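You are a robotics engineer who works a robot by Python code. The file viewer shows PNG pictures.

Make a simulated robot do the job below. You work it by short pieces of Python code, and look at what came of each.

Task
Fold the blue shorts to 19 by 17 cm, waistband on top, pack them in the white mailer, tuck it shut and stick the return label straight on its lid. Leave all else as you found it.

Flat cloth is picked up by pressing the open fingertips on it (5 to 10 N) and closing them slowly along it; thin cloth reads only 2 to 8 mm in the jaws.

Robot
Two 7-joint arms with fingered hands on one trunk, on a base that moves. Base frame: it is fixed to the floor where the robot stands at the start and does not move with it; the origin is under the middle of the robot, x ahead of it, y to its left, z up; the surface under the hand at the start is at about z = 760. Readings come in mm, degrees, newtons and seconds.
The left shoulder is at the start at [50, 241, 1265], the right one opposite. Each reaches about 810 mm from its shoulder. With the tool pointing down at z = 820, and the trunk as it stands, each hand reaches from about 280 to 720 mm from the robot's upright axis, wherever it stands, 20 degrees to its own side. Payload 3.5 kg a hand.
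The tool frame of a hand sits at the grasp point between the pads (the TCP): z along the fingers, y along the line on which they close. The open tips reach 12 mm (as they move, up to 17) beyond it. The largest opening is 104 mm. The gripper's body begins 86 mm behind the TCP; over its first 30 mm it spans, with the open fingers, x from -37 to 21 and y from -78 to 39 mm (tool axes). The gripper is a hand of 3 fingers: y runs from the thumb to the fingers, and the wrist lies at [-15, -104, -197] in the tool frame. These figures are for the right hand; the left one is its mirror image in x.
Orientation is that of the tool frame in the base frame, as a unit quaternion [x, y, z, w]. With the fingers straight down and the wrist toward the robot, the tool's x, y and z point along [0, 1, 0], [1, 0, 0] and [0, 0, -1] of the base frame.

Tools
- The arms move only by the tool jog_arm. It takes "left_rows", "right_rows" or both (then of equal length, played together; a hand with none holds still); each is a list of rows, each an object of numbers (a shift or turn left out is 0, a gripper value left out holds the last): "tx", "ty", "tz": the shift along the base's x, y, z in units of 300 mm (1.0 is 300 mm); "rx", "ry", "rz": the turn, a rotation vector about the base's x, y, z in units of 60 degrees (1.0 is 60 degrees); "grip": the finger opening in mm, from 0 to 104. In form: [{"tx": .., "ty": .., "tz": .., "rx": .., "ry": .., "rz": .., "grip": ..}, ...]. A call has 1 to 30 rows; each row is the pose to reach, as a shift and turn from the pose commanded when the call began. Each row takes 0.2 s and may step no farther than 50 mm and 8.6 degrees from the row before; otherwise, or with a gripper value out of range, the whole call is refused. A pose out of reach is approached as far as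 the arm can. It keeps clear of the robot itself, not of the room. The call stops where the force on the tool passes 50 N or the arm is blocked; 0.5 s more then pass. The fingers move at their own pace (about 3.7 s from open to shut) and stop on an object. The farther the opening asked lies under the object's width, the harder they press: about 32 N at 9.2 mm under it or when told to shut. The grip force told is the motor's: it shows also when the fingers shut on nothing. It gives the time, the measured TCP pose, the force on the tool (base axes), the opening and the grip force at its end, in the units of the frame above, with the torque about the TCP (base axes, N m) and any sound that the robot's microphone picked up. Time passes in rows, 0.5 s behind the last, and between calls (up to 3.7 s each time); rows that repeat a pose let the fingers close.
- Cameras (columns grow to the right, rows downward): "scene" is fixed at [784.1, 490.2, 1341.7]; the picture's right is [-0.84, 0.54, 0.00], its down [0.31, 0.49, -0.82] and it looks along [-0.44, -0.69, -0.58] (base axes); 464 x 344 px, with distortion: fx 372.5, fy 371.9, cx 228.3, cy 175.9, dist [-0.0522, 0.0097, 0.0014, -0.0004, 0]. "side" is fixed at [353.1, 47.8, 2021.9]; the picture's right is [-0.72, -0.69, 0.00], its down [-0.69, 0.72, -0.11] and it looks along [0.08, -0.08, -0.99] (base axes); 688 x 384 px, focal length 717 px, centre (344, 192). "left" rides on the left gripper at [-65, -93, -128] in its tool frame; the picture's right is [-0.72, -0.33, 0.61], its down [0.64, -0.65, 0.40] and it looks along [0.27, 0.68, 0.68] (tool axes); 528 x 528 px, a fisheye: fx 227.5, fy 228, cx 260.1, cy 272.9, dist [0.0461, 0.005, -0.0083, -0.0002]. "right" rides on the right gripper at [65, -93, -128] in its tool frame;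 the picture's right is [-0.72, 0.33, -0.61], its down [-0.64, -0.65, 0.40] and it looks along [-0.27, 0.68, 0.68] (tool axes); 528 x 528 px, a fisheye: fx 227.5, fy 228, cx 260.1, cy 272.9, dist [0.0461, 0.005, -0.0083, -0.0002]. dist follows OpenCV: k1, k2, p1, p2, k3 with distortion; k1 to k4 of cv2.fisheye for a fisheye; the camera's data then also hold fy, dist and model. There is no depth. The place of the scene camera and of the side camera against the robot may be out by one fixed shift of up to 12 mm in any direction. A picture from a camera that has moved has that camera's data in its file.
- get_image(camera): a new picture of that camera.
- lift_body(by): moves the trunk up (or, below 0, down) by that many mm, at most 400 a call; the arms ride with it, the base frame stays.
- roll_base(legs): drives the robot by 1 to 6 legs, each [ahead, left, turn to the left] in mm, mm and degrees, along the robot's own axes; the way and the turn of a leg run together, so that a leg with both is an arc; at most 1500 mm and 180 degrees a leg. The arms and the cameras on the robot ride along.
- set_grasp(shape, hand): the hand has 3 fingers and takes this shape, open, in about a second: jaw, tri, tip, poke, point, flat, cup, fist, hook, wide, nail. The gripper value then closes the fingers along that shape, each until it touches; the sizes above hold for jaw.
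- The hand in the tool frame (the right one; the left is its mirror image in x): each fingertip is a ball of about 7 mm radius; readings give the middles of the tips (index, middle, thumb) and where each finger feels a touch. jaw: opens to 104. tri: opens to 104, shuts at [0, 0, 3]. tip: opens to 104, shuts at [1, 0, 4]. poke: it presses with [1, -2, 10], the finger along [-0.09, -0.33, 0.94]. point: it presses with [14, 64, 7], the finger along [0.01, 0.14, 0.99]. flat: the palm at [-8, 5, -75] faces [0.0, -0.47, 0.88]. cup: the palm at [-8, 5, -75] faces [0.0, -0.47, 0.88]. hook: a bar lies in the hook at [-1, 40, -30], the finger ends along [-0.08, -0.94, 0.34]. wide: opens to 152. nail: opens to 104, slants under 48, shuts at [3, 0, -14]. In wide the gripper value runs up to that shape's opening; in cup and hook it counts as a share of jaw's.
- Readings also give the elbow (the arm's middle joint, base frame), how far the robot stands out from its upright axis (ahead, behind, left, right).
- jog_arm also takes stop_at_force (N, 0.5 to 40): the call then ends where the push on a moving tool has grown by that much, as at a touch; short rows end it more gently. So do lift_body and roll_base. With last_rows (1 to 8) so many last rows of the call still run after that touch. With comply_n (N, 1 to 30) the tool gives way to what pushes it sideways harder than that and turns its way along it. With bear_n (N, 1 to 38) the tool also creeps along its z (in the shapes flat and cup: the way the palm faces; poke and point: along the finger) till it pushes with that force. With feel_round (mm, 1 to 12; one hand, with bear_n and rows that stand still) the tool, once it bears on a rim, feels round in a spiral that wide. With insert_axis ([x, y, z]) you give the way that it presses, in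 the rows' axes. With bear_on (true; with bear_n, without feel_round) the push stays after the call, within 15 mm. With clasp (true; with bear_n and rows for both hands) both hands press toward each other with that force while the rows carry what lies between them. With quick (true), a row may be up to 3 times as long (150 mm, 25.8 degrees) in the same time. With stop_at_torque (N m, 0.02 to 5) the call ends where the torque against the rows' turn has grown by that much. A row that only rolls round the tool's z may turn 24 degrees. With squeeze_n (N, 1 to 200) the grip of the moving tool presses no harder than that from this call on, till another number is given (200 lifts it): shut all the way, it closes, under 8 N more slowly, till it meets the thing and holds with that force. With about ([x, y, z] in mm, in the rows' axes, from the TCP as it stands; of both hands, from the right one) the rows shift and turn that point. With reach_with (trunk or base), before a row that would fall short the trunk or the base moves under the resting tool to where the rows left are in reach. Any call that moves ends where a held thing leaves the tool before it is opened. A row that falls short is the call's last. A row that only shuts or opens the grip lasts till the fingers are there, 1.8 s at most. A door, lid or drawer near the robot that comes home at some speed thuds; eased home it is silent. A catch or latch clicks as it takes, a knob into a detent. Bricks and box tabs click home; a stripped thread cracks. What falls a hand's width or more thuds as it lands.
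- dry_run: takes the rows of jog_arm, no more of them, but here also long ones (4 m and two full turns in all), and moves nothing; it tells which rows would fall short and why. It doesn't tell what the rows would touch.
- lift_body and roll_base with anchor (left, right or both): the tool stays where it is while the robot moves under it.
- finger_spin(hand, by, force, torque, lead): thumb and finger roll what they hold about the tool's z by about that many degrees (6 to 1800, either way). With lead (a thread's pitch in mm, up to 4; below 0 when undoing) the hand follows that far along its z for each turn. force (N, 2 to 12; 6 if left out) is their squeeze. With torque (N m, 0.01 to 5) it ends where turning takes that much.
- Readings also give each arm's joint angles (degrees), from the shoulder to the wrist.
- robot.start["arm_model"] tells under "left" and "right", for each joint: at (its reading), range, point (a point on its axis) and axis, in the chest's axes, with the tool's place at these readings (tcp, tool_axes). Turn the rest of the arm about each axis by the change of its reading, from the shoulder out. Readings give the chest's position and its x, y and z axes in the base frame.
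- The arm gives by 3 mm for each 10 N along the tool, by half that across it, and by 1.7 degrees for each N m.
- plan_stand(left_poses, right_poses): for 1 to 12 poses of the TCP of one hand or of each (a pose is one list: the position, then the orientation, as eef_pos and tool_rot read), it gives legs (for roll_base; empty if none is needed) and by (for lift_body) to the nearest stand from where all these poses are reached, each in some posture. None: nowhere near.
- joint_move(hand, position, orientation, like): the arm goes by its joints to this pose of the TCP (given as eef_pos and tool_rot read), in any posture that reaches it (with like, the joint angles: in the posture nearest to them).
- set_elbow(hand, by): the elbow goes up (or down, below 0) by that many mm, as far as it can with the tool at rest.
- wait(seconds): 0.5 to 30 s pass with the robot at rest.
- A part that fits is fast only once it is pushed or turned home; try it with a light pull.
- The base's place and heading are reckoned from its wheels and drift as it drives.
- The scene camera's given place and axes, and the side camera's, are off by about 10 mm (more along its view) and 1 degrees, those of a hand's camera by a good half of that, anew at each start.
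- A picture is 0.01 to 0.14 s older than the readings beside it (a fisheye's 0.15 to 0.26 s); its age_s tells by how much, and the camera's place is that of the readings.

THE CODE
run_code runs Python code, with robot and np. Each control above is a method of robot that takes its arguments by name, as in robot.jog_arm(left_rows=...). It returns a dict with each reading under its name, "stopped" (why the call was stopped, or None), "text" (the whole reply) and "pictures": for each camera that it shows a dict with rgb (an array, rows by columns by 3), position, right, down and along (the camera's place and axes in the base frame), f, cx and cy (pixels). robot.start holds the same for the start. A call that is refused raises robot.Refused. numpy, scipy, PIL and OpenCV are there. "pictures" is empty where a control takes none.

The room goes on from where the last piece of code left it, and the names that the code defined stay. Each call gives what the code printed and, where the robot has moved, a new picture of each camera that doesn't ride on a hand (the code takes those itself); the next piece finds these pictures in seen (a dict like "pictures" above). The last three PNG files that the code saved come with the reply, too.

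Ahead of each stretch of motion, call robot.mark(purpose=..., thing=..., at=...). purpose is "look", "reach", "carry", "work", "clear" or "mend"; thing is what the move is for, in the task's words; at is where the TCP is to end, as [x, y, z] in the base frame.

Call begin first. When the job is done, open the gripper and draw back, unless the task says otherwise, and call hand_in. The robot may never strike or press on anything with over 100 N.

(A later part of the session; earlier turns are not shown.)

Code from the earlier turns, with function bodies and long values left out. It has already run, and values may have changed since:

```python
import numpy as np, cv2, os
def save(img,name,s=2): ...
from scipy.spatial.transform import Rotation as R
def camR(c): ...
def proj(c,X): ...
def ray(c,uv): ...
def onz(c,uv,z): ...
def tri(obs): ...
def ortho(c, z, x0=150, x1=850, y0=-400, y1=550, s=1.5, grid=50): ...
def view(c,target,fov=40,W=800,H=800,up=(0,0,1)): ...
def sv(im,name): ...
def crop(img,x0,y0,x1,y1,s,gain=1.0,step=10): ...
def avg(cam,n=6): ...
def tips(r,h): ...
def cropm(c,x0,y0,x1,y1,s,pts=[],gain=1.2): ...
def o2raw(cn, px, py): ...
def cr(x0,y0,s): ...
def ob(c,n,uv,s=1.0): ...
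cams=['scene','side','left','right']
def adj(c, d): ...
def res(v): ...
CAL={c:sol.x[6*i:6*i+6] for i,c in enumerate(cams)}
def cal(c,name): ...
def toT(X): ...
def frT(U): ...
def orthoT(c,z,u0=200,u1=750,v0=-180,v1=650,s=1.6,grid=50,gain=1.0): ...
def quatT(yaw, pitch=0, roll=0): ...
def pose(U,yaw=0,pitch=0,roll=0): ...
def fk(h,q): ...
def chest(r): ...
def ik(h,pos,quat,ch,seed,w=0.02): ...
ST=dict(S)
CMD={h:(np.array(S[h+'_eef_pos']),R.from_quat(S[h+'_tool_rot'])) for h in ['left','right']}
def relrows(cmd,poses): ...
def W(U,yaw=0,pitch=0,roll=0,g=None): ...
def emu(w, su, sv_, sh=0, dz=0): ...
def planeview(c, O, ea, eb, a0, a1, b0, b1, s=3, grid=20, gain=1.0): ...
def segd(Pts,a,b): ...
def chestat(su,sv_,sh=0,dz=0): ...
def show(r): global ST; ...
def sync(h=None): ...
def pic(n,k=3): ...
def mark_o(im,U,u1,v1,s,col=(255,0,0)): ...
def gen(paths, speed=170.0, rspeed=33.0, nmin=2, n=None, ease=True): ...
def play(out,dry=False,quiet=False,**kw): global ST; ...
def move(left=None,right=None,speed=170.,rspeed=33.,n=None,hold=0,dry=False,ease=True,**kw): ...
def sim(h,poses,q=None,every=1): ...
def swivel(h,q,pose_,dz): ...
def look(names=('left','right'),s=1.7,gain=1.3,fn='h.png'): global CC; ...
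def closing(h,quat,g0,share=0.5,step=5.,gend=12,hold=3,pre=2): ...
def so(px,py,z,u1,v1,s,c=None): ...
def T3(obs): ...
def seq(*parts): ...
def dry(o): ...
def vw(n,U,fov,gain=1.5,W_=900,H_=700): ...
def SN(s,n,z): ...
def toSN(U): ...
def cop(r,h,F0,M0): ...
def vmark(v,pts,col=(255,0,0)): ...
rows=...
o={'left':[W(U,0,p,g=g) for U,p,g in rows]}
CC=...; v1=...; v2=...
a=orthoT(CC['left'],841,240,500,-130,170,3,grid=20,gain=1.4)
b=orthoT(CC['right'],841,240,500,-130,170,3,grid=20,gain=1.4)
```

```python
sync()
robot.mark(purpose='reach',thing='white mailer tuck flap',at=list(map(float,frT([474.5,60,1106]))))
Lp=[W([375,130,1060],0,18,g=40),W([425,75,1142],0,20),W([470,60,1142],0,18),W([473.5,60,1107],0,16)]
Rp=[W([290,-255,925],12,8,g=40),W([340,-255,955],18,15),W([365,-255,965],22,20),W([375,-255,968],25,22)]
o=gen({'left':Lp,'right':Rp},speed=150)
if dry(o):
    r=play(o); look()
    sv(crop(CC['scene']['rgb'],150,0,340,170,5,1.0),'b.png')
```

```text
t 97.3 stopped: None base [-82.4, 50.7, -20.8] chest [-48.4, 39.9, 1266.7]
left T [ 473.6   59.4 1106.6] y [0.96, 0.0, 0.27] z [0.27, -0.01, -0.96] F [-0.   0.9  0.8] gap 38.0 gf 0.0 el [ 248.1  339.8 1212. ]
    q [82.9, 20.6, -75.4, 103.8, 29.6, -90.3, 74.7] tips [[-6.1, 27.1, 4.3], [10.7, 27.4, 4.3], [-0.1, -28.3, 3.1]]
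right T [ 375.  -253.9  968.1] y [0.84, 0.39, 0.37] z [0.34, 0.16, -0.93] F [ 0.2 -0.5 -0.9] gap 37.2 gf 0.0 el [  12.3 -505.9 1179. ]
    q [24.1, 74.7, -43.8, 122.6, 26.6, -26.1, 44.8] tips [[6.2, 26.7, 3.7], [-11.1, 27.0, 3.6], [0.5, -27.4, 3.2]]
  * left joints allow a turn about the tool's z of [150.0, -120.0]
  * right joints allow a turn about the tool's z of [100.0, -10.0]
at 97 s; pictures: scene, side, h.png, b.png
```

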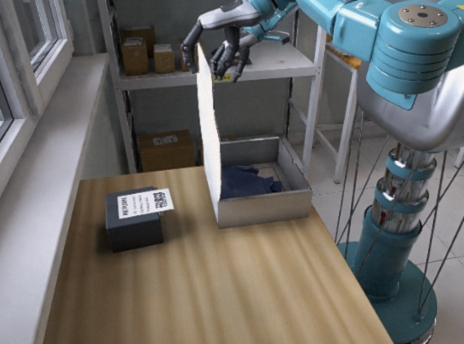

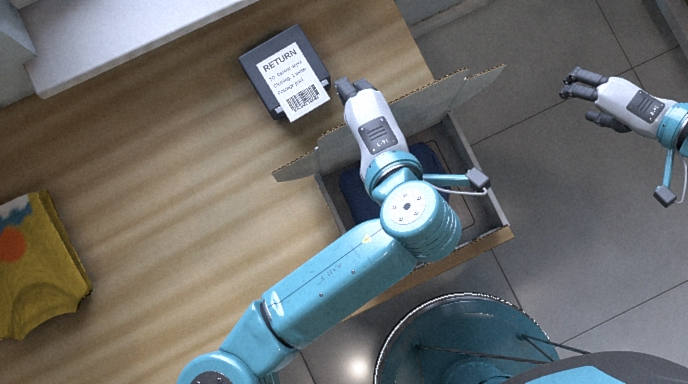

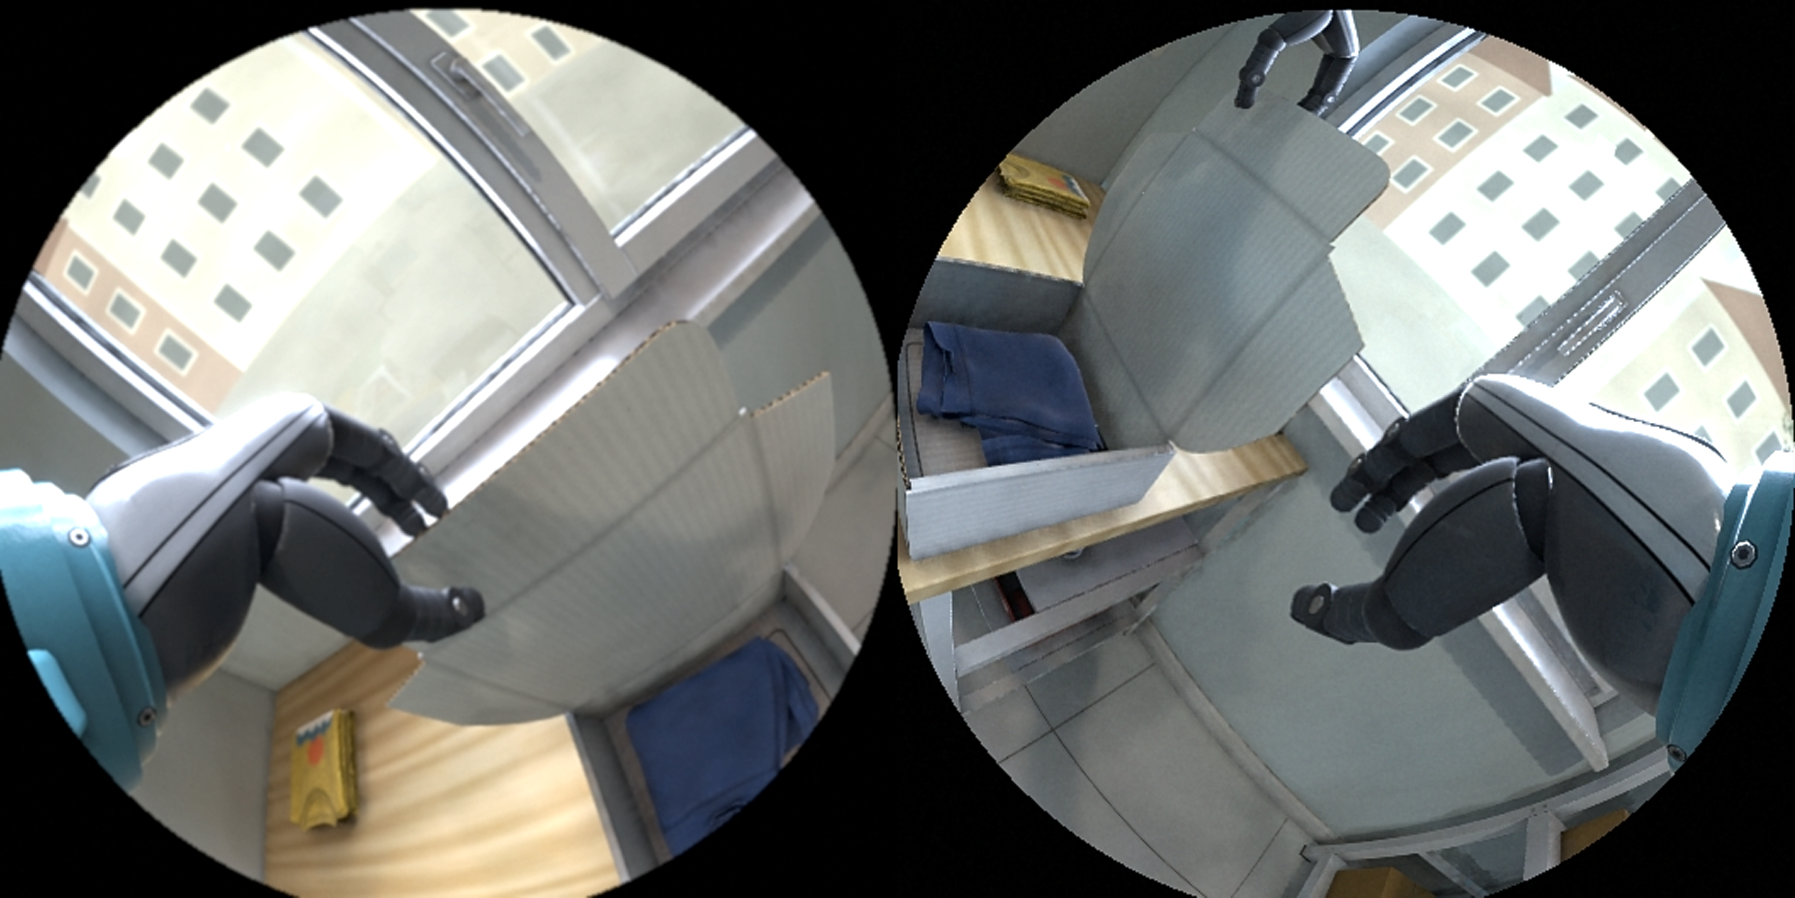

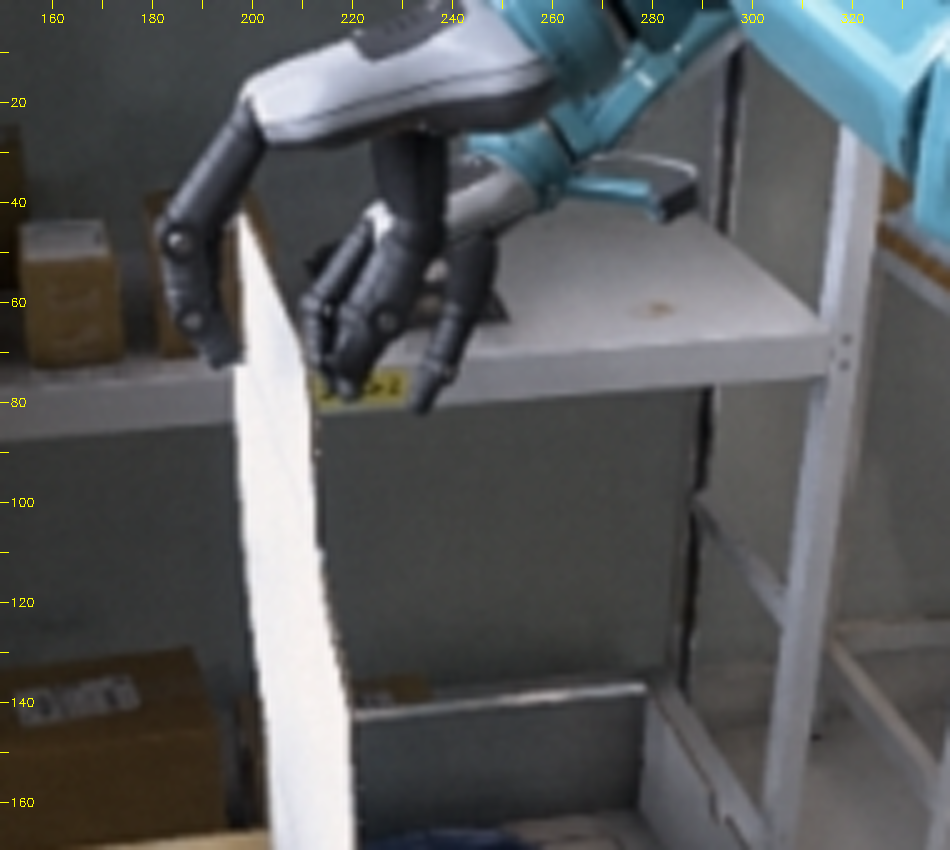

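```python
BOX=dict(u=474.5,v=17.,z=839.5,psi=-0.8)   # hinge middle
def boxpts(th=90,phi=0,aL=0,aR=0,B=None):
    B=B or BOX; t=np.radians(th); Rb=R.from_euler('z',B['psi'],degrees=True); O=np.array([B['u'],B['v'],B['z']])
    ea=np.array([-np.cos(t),0,np.sin(t)]); en=np.array([-np.sin(t),0,-np.cos(t)]); ev=np.array([0,1.,0])
    L=209.5; Hw=116.3; polys=[]
    polys.append([-Hw*ev,Hw*ev,Hw*ev+L*ea,-Hw*ev+L*ea,-Hw*ev])
    f=np.cos(np.radians(phi))*ea+np.sin(np.radians(phi))*en
    polys.append([L*ea+s*ev+d*f for s,d in [(111,0),(111,52),(105,66),(90,72),(-90,72),(-105,66),(-111,52),(-111,0)]])
    for sg,al in ((1,aL),(-1,aR)):
        wv=np.cos(np.radians(al))*sg*ev+np.sin(np.radians(al))*en
        polys.append([sg*Hw*ev+a*ea+b*wv for a,b in [(3,0),(4,12),(20,33),(45,52),(70,63),(92,68),(178.5,68),(202.5,0)]])
    for s in (1,-1):
        polys.append([np.array([x,s*y,2.]) for x,y in [(0,118.5),(0,127.5),(-214,127.5),(-214,118.5),(0,118.5)]])
    polys.append([np.array([-213,y,1.]) for y in (-127,127)])
    return [frT(O+Rb.apply(np.array(p))) for p in polys]
def overlay(v,polys,col=(255,40,40)):
    im=v['rgb'].copy()
    for p in polys:
        uv=proj(v,p)
        if np.isfinite(uv).all(): cv2.polylines(im,[np.round(uv*16).astype(np.int32)],False,col,1,cv2.LINE_AA,4)
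    return im
def lidview(st,tgt=[420,10,960],fr=70,fs=36,fn='b.png',third='side'):
    ims=[overlay(vw('scene',tgt,fs,1.1,640,760),boxpts(*st)),overlay(vw('right',tgt,fr,1.4,640,760),boxpts(*st))]
    ims.append(overlay(vw('left',tgt,90,1.4,640,760),boxpts(*st)) if third=='left' else overlay(vw('side',tgt,22,1.2,640,760),boxpts(*st)))
    sv(np.hstack(ims),fn)
Cu,Cz=474.5,1049.
def flap_pose(phi,p,yoff=2.5,r=55,nrm=0,g=None,v=60):
    f=np.radians(phi); q=np.radians(p)
    Pp=np.array([Cu-r*np.sin(f)+nrm*np.cos(f),Cz+r*np.cos(f)+nrm*np.sin(f)])
    T=Pp-yoff*np.array([np.cos(q),np.sin(q)])-3.5*np.array([np.sin(q),-np.cos(q)])
    return W([T[0],v,T[1]],-0.8,p,g=g)
sync(); F0=np.array(ST['left_force'])
rows=[flap_pose(0,16,g=g) for g in (33,27,21,15)]+[flap_pose(2,16,g=0),flap_pose(5,16,g=0),flap_pose(9,16,g=0),flap_pose(13,17,g=0)]
rows+=[flap_pose(f,17+(f-13)*35/47,g=0) for f in np.linspace(17,60,10)]
robot.mark(purpose='work',thing='white mailer tuck flap',at=list(map(float,rows[-1][0])))
o={'left':rows}
if dry(o):
    r=play(o,squeeze_n=14); print(toT(np.array(r['left_force'])-F0)); look()
    lidview((90,60,0,0))
```

```text
t 102.4 stopped: None base [-82.3, 50.6, -20.8] chest [-49.1, 40.3, 1265.8]
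left T [ 421.2   61.  1083.2] y [0.61, -0.0, 0.79] z [0.79, -0.01, -0.61] F [-1.1  2.6 12.5] gap 0.3 gf 14.3 el [ 226.2  355.1 1151. ]
    q [72.6, 23.7, -98.6, 121.3, -25.4, -99.6, 94.3] tips [[-7.6, 10.0, 5.2], [10.9, 8.2, 5.2], [0.6, -2.9, 1.2]]
right T [ 374.2 -254.   968.4] y [0.84, 0.39, 0.37] z [0.34, 0.16, -0.93] F [-0.4 -1.5 -0.5] gap 37.2 gf 0.1 el [  12.3 -505.9 1178. ]
    q [24.2, 74.8, -43.8, 122.7, 26.7, -26.2, 44.8] tips [[6.2, 26.7, 3.7], [-11.1, 27.0, 3.6], [0.5, -27.4, 3.2]]
  * left_touch [[-8.0, 4.0, 4.9], [10.8, 5.1, 4.8], [0.5, 2.6, 1.6]]
  * left joints allow a turn about the tool's z of [120.0, -80.0]
[-1.1  1.7 11.7]
at 102 s; pictures: scene, side, h.png, b.png
```

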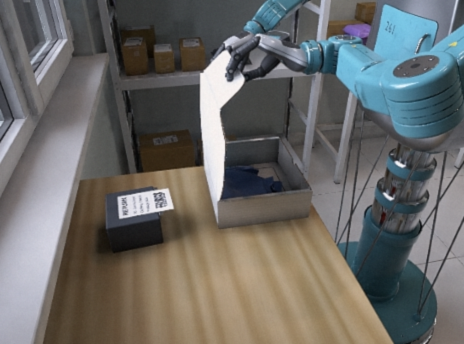

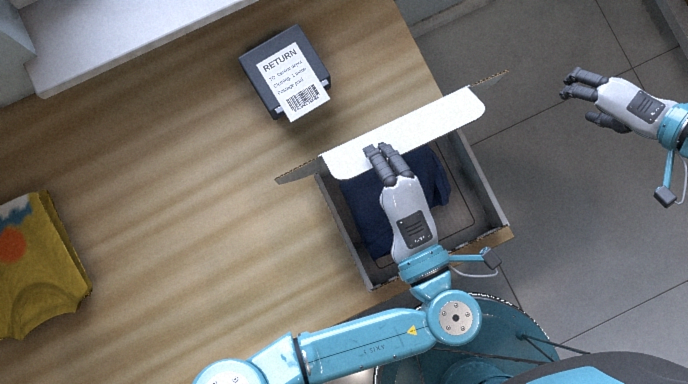

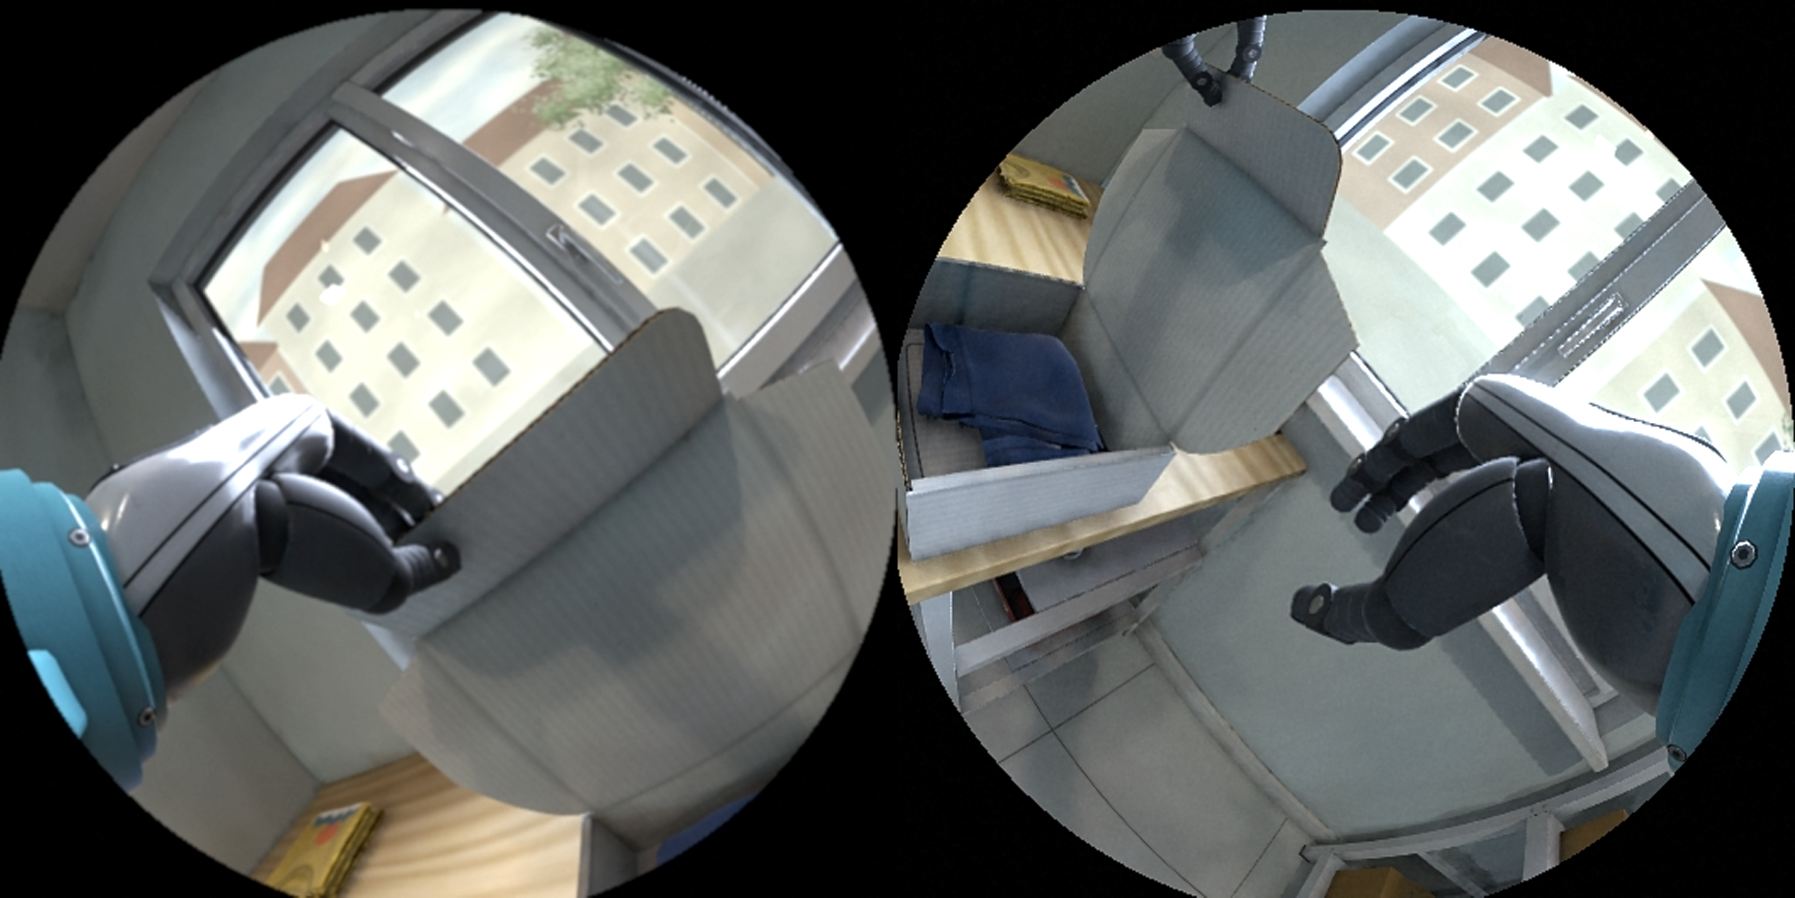

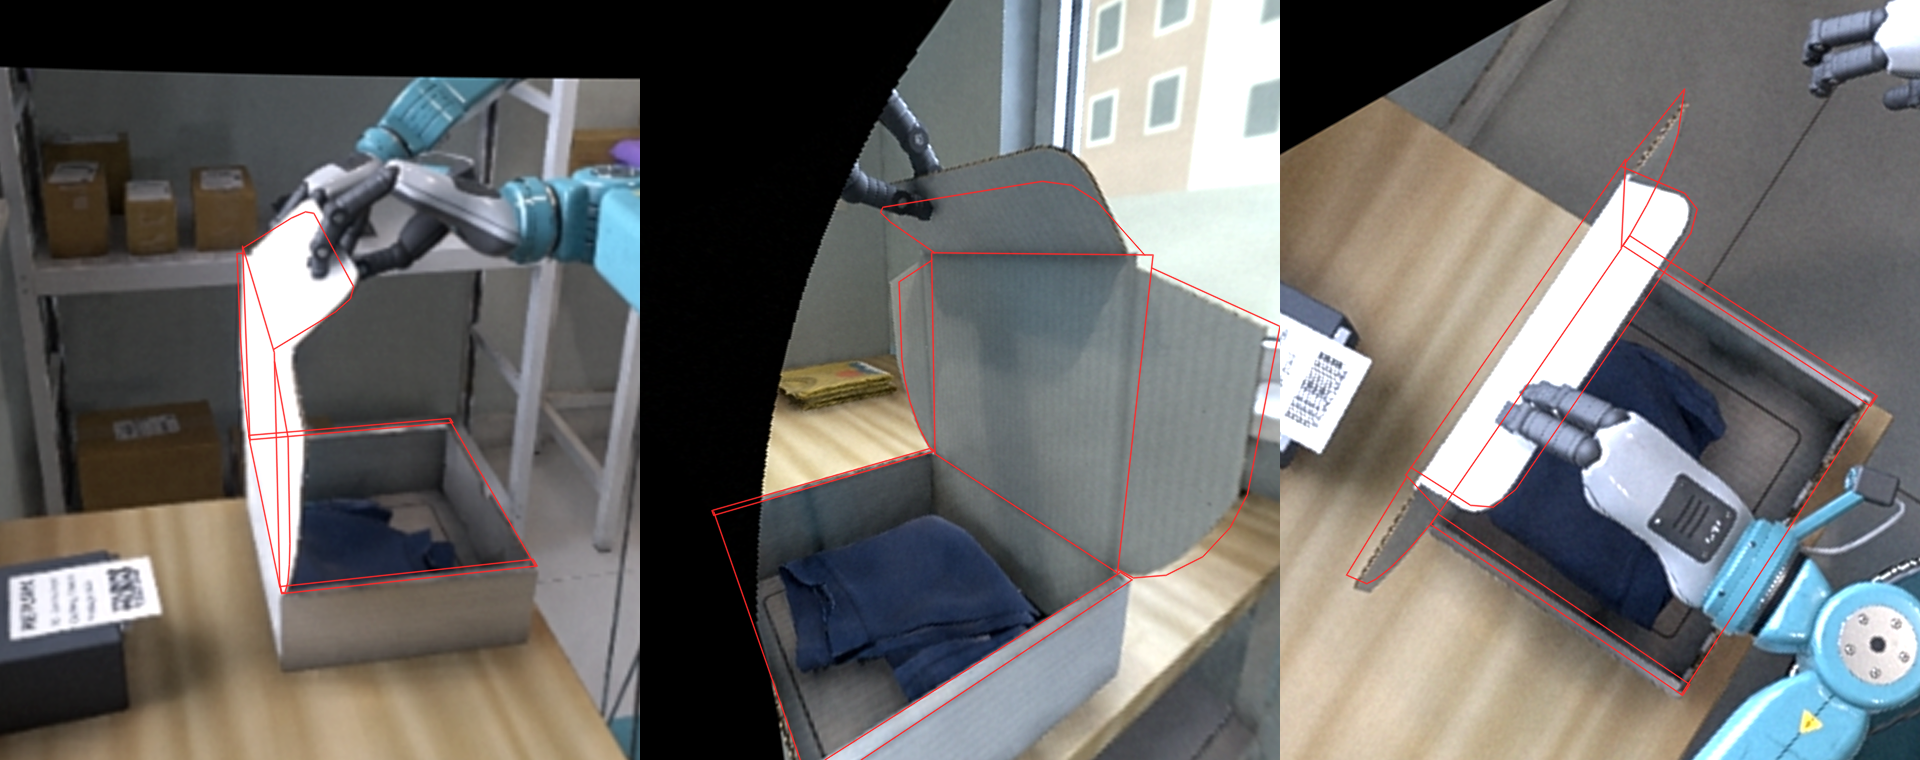

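```python
def wrench(h,about):
    F=-toT(ST[h+'_force']); M=-toT(ST[h+'_moment'])*1000; p=toT(ST[h+'_eef_pos'])
    return F,M+np.cross(p-np.array(about,float),F)
print('on flap crease',wrench('left',[467,17,1049])); print('on lid hinge',wrench('left',[474.5,17,839.5])); print(toT(ST['left_moment'])*1000)
DRIFT=dict(t=np.array([-2.5,-4.,0]),psi=-0.5,about=np.array([368.,23,0]))
def cal(c,name):
    o=adj(c,CAL[name])
    if name in('scene','side'):
        Rd=R.from_euler('z',DRIFT['psi'],degrees=True); ab=frT(DRIFT['about'])
        o['position']=Rd.apply(o['position']-ab)+ab+frT(DRIFT['t'])
        for k in('right','down','along'): o[k]=Rd.apply(o[k])
    return o
look(); lidview((88,48,0,0))
```

```text
on flap crease (array([  1.1,  -2.6, -12.5]), array([-502.5, -679.8,   90.2]))
on lid hinge (array([  1.1,  -2.6, -12.5]), array([  38. , -544.7,  109.6]))
[ 41.3 144.2 -20. ]
at 102 s; pictures: h.png, b.png
```

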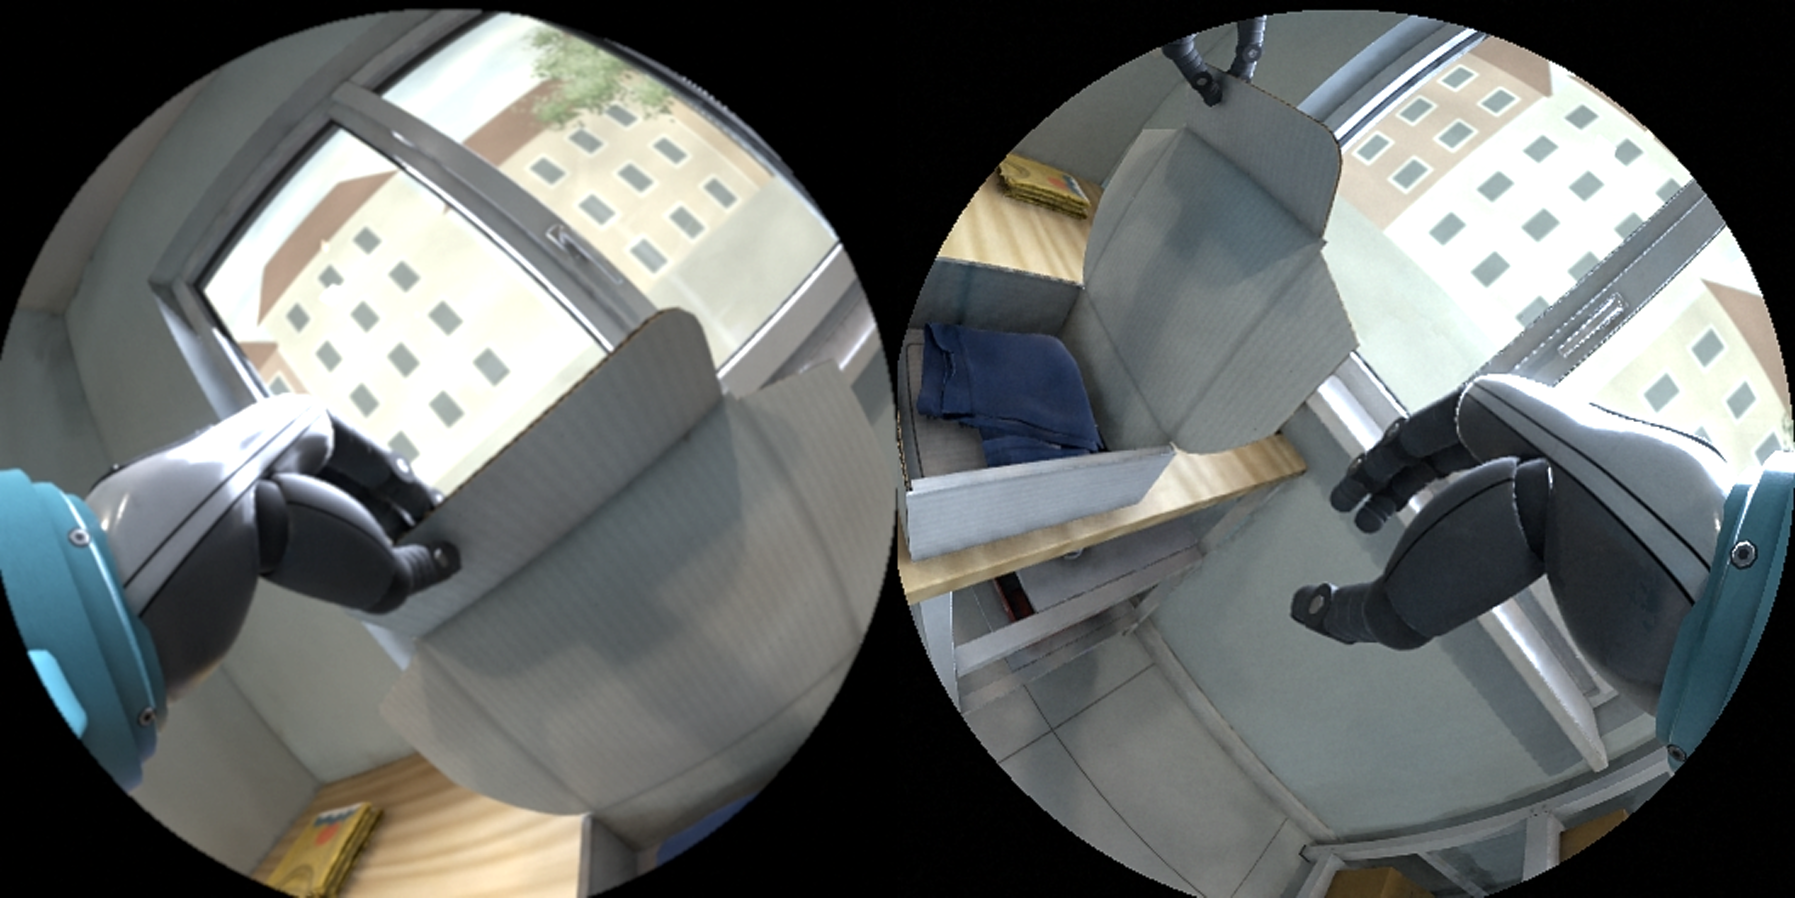

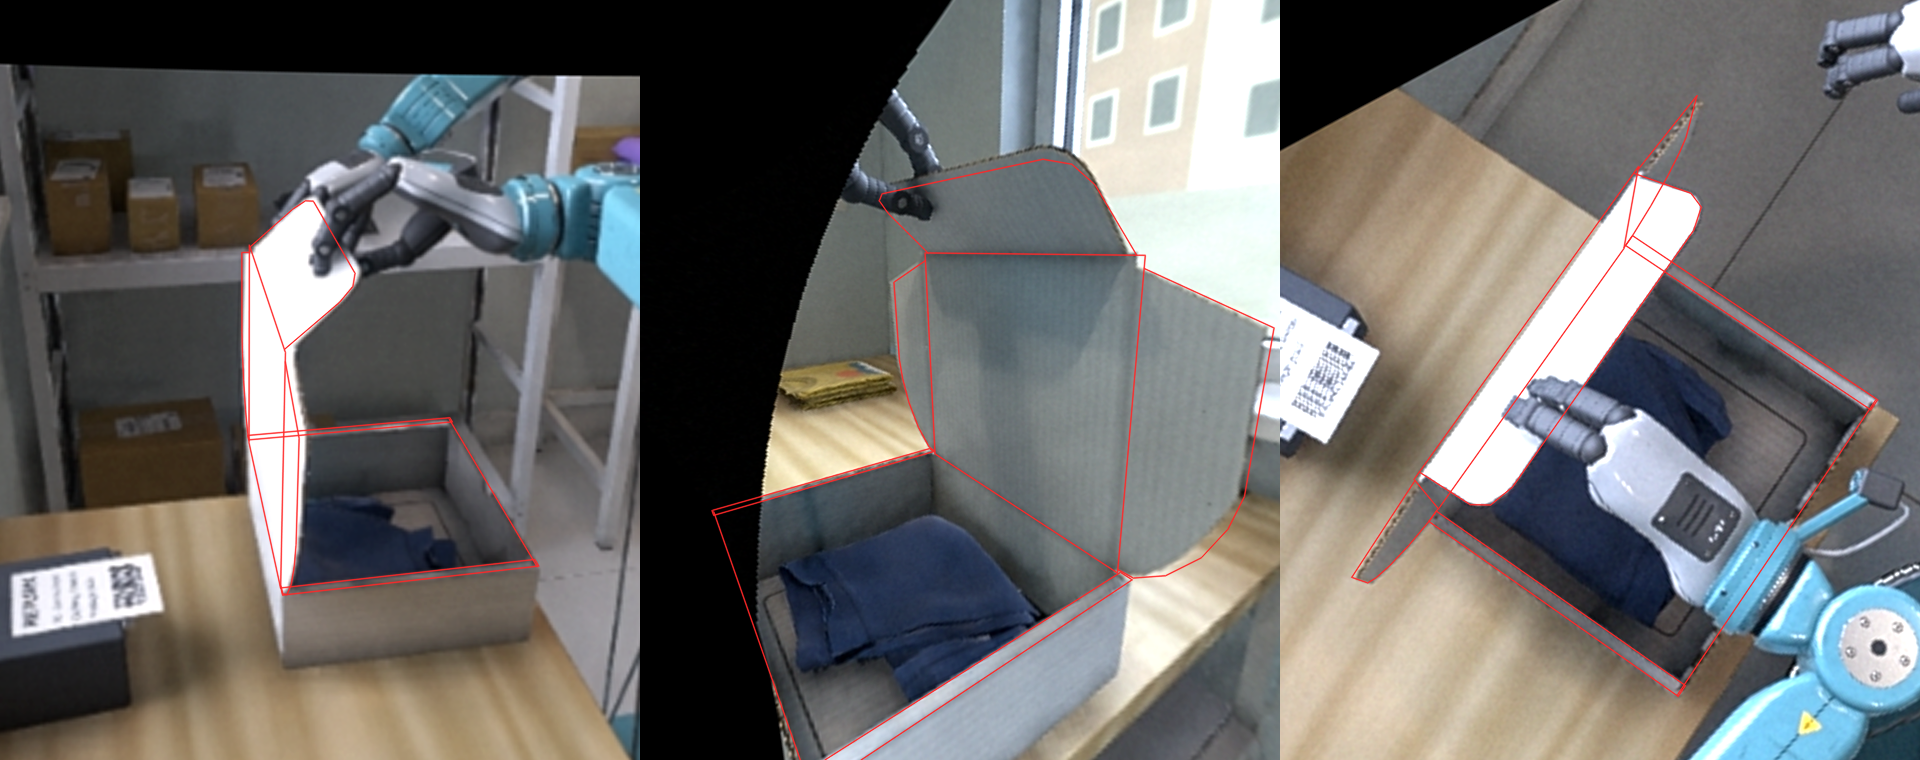

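```python
rows=[flap_pose(f,p,r=53,g=0) for f,p in [(64,54),(69,56),(74,58),(79,60)]]
def push_pose(phi,p,g,r=52):
    return flap_pose(phi,p,yoff=max(10,g/2+7.5),r=r,nrm=7.5,g=g)
rows+=[push_pose(82,60,12),push_pose(85,59,18),push_pose(88,58,24),push_pose(91,57,30),push_pose(94,56,36)]
rows+=[push_pose(f,p,36) for f,p in [(99,55),(104,54),(109,53),(113,52),(116,51)]]
robot.mark(purpose='work',thing='white mailer tuck flap',at=list(map(float,rows[-1][0])))
o={'left':rows}
if dry(o):
    c0=CMD['left']
    r=play(o); CMD['left']=rows[-1][:2] if not r['stopped'] else CMD['left']
    look(); lidview((88,105,0,0))
    print('on flap crease',wrench('left',[467,17,1049])); print('on lid hinge',wrench('left',[474.5,17,839.5])); print(toT(tips(ST,'left')))
```

```text
t 105.7 stopped: None base [-82.4, 50.6, -20.8] chest [-48.9, 40.0, 1266.7]
left T [ 404.8   59.7 1018.5] y [0.62, -0.01, 0.78] z [0.78, -0.01, -0.62] F [-0.3  0.4  7.2] gap 34.7 gf 0.0 el [ 212.2  349.7 1121. ]
    q [66.5, 22.4, -104.6, 116.3, -31.9, -99.3, 100.0] tips [[-5.7, 24.0, 3.8], [11.4, 25.9, 4.7], [0.1, -25.7, 3.1]]
right T [ 374.6 -254.2  968.2] y [0.84, 0.39, 0.37] z [0.34, 0.16, -0.93] F [ 0.  -1.7 -1. ] gap 37.2 gf 0.0 el [  12.3 -505.9 1179. ]
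    q [24.1, 74.7, -43.8, 122.6, 26.6, -26.1, 44.8] tips [[6.2, 26.7, 3.7], [-11.1, 27.0, 3.6], [0.5, -27.4, 3.2]]
  * left_touch [None, [10.3, 23.3, 13.2], None]
  * left joints allow a turn about the tool's z of [120.0, -80.0]
on flap crease (array([ 0.3, -0.4, -7.2]), array([-384.5, -598. ,  135.2]))
on lid hinge (array([ 0.3, -0.4, -7.2]), array([-294.1, -595. ,  138.4]))
[[ 422.7   53.9 1034.9]
 [ 424.8   71.  1035.7]
 [ 391.2   59.9  996.5]]
at 106 s; pictures: scene, side, h.png, b.png
```

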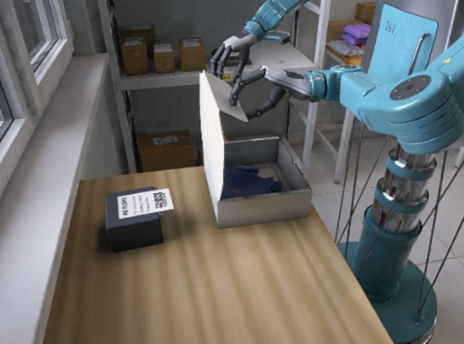

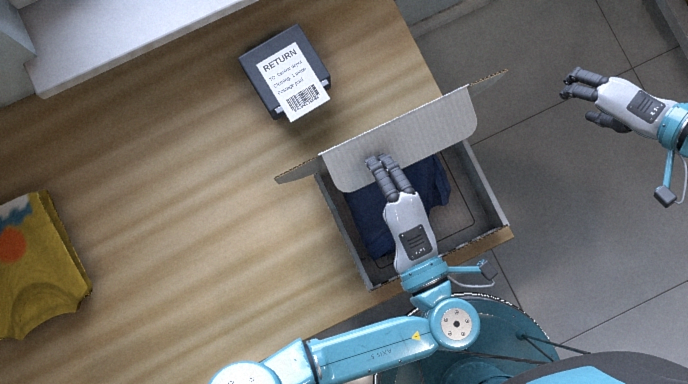

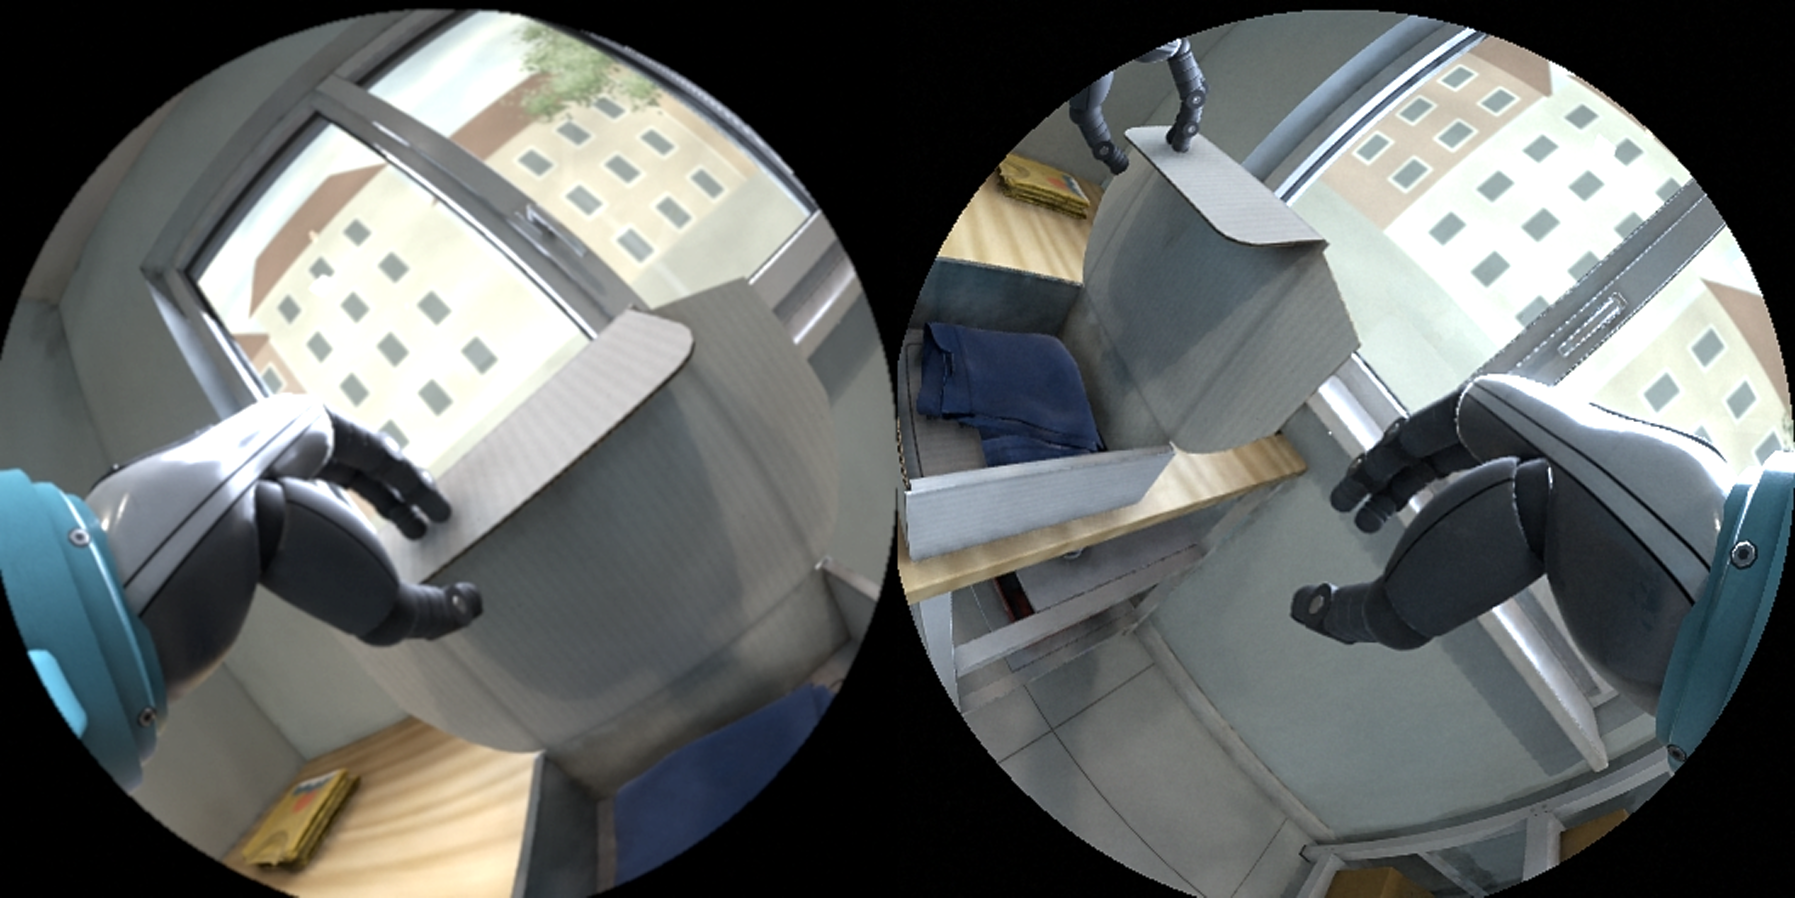

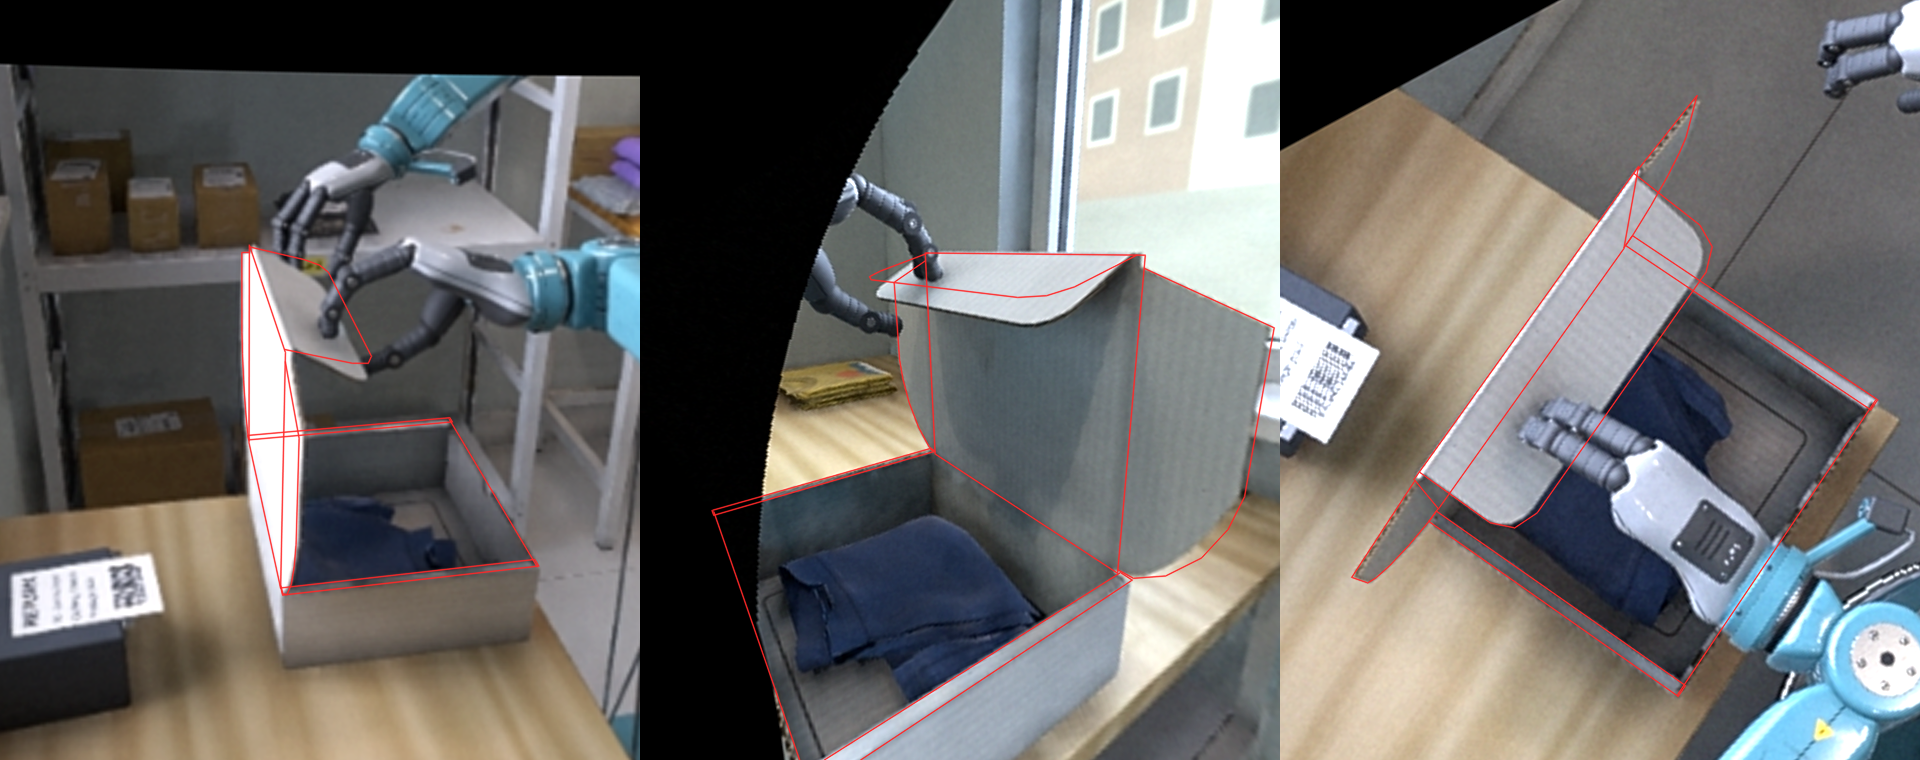

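```python
rows=[push_pose(f,p,40,r=rr) for f,p,rr in [(108,51,52),(96,50,53),(82,49,55),(68,48,58),(55,47,63),(47,46,70)]]
robot.mark(purpose='clear',thing='white mailer tuck flap',at=list(map(float,rows[-1][0])))
o={'left':rows}
if dry(o):
    r=play(o); look(); lidview((90,80,0,0)); print(toT(tips(ST,'left')))
```

```text
t 107.5 stopped: None base [-82.4, 50.7, -20.8] chest [-48.5, 40.0, 1266.9]
left T [ 406.4   60.4 1084.5] y [0.7, -0.01, 0.72] z [0.72, -0.01, -0.7] F [0.6 1.2 0.8] gap 39.1 gf 0.0 el [ 227.2  355.4 1156. ]
    q [72.9, 23.8, -94.8, 125.4, -16.8, -101.7, 90.5] tips [[-6.7, 26.5, 3.3], [12.3, 27.4, 3.5], [-0.2, -28.5, 2.9]]
right T [ 374.9 -254.1  968.1] y [0.84, 0.39, 0.37] z [0.34, 0.16, -0.93] F [-0.4 -0.6 -1.4] gap 37.2 gf 0.0 el [  12.3 -505.9 1179. ]
    q [24.1, 74.7, -43.8, 122.6, 26.6, -26.1, 44.7] tips [[6.2, 26.7, 3.7], [-11.1, 27.0, 3.6], [0.5, -27.4, 3.2]]
  * left joints allow a turn about the tool's z of [110.0, -70.0]
[[ 427.2   53.3 1101.1]
 [ 428.2   72.3 1101.7]
 [ 388.6   60.5 1062.1]]
at 108 s; pictures: scene, side, h.png, b.png
```

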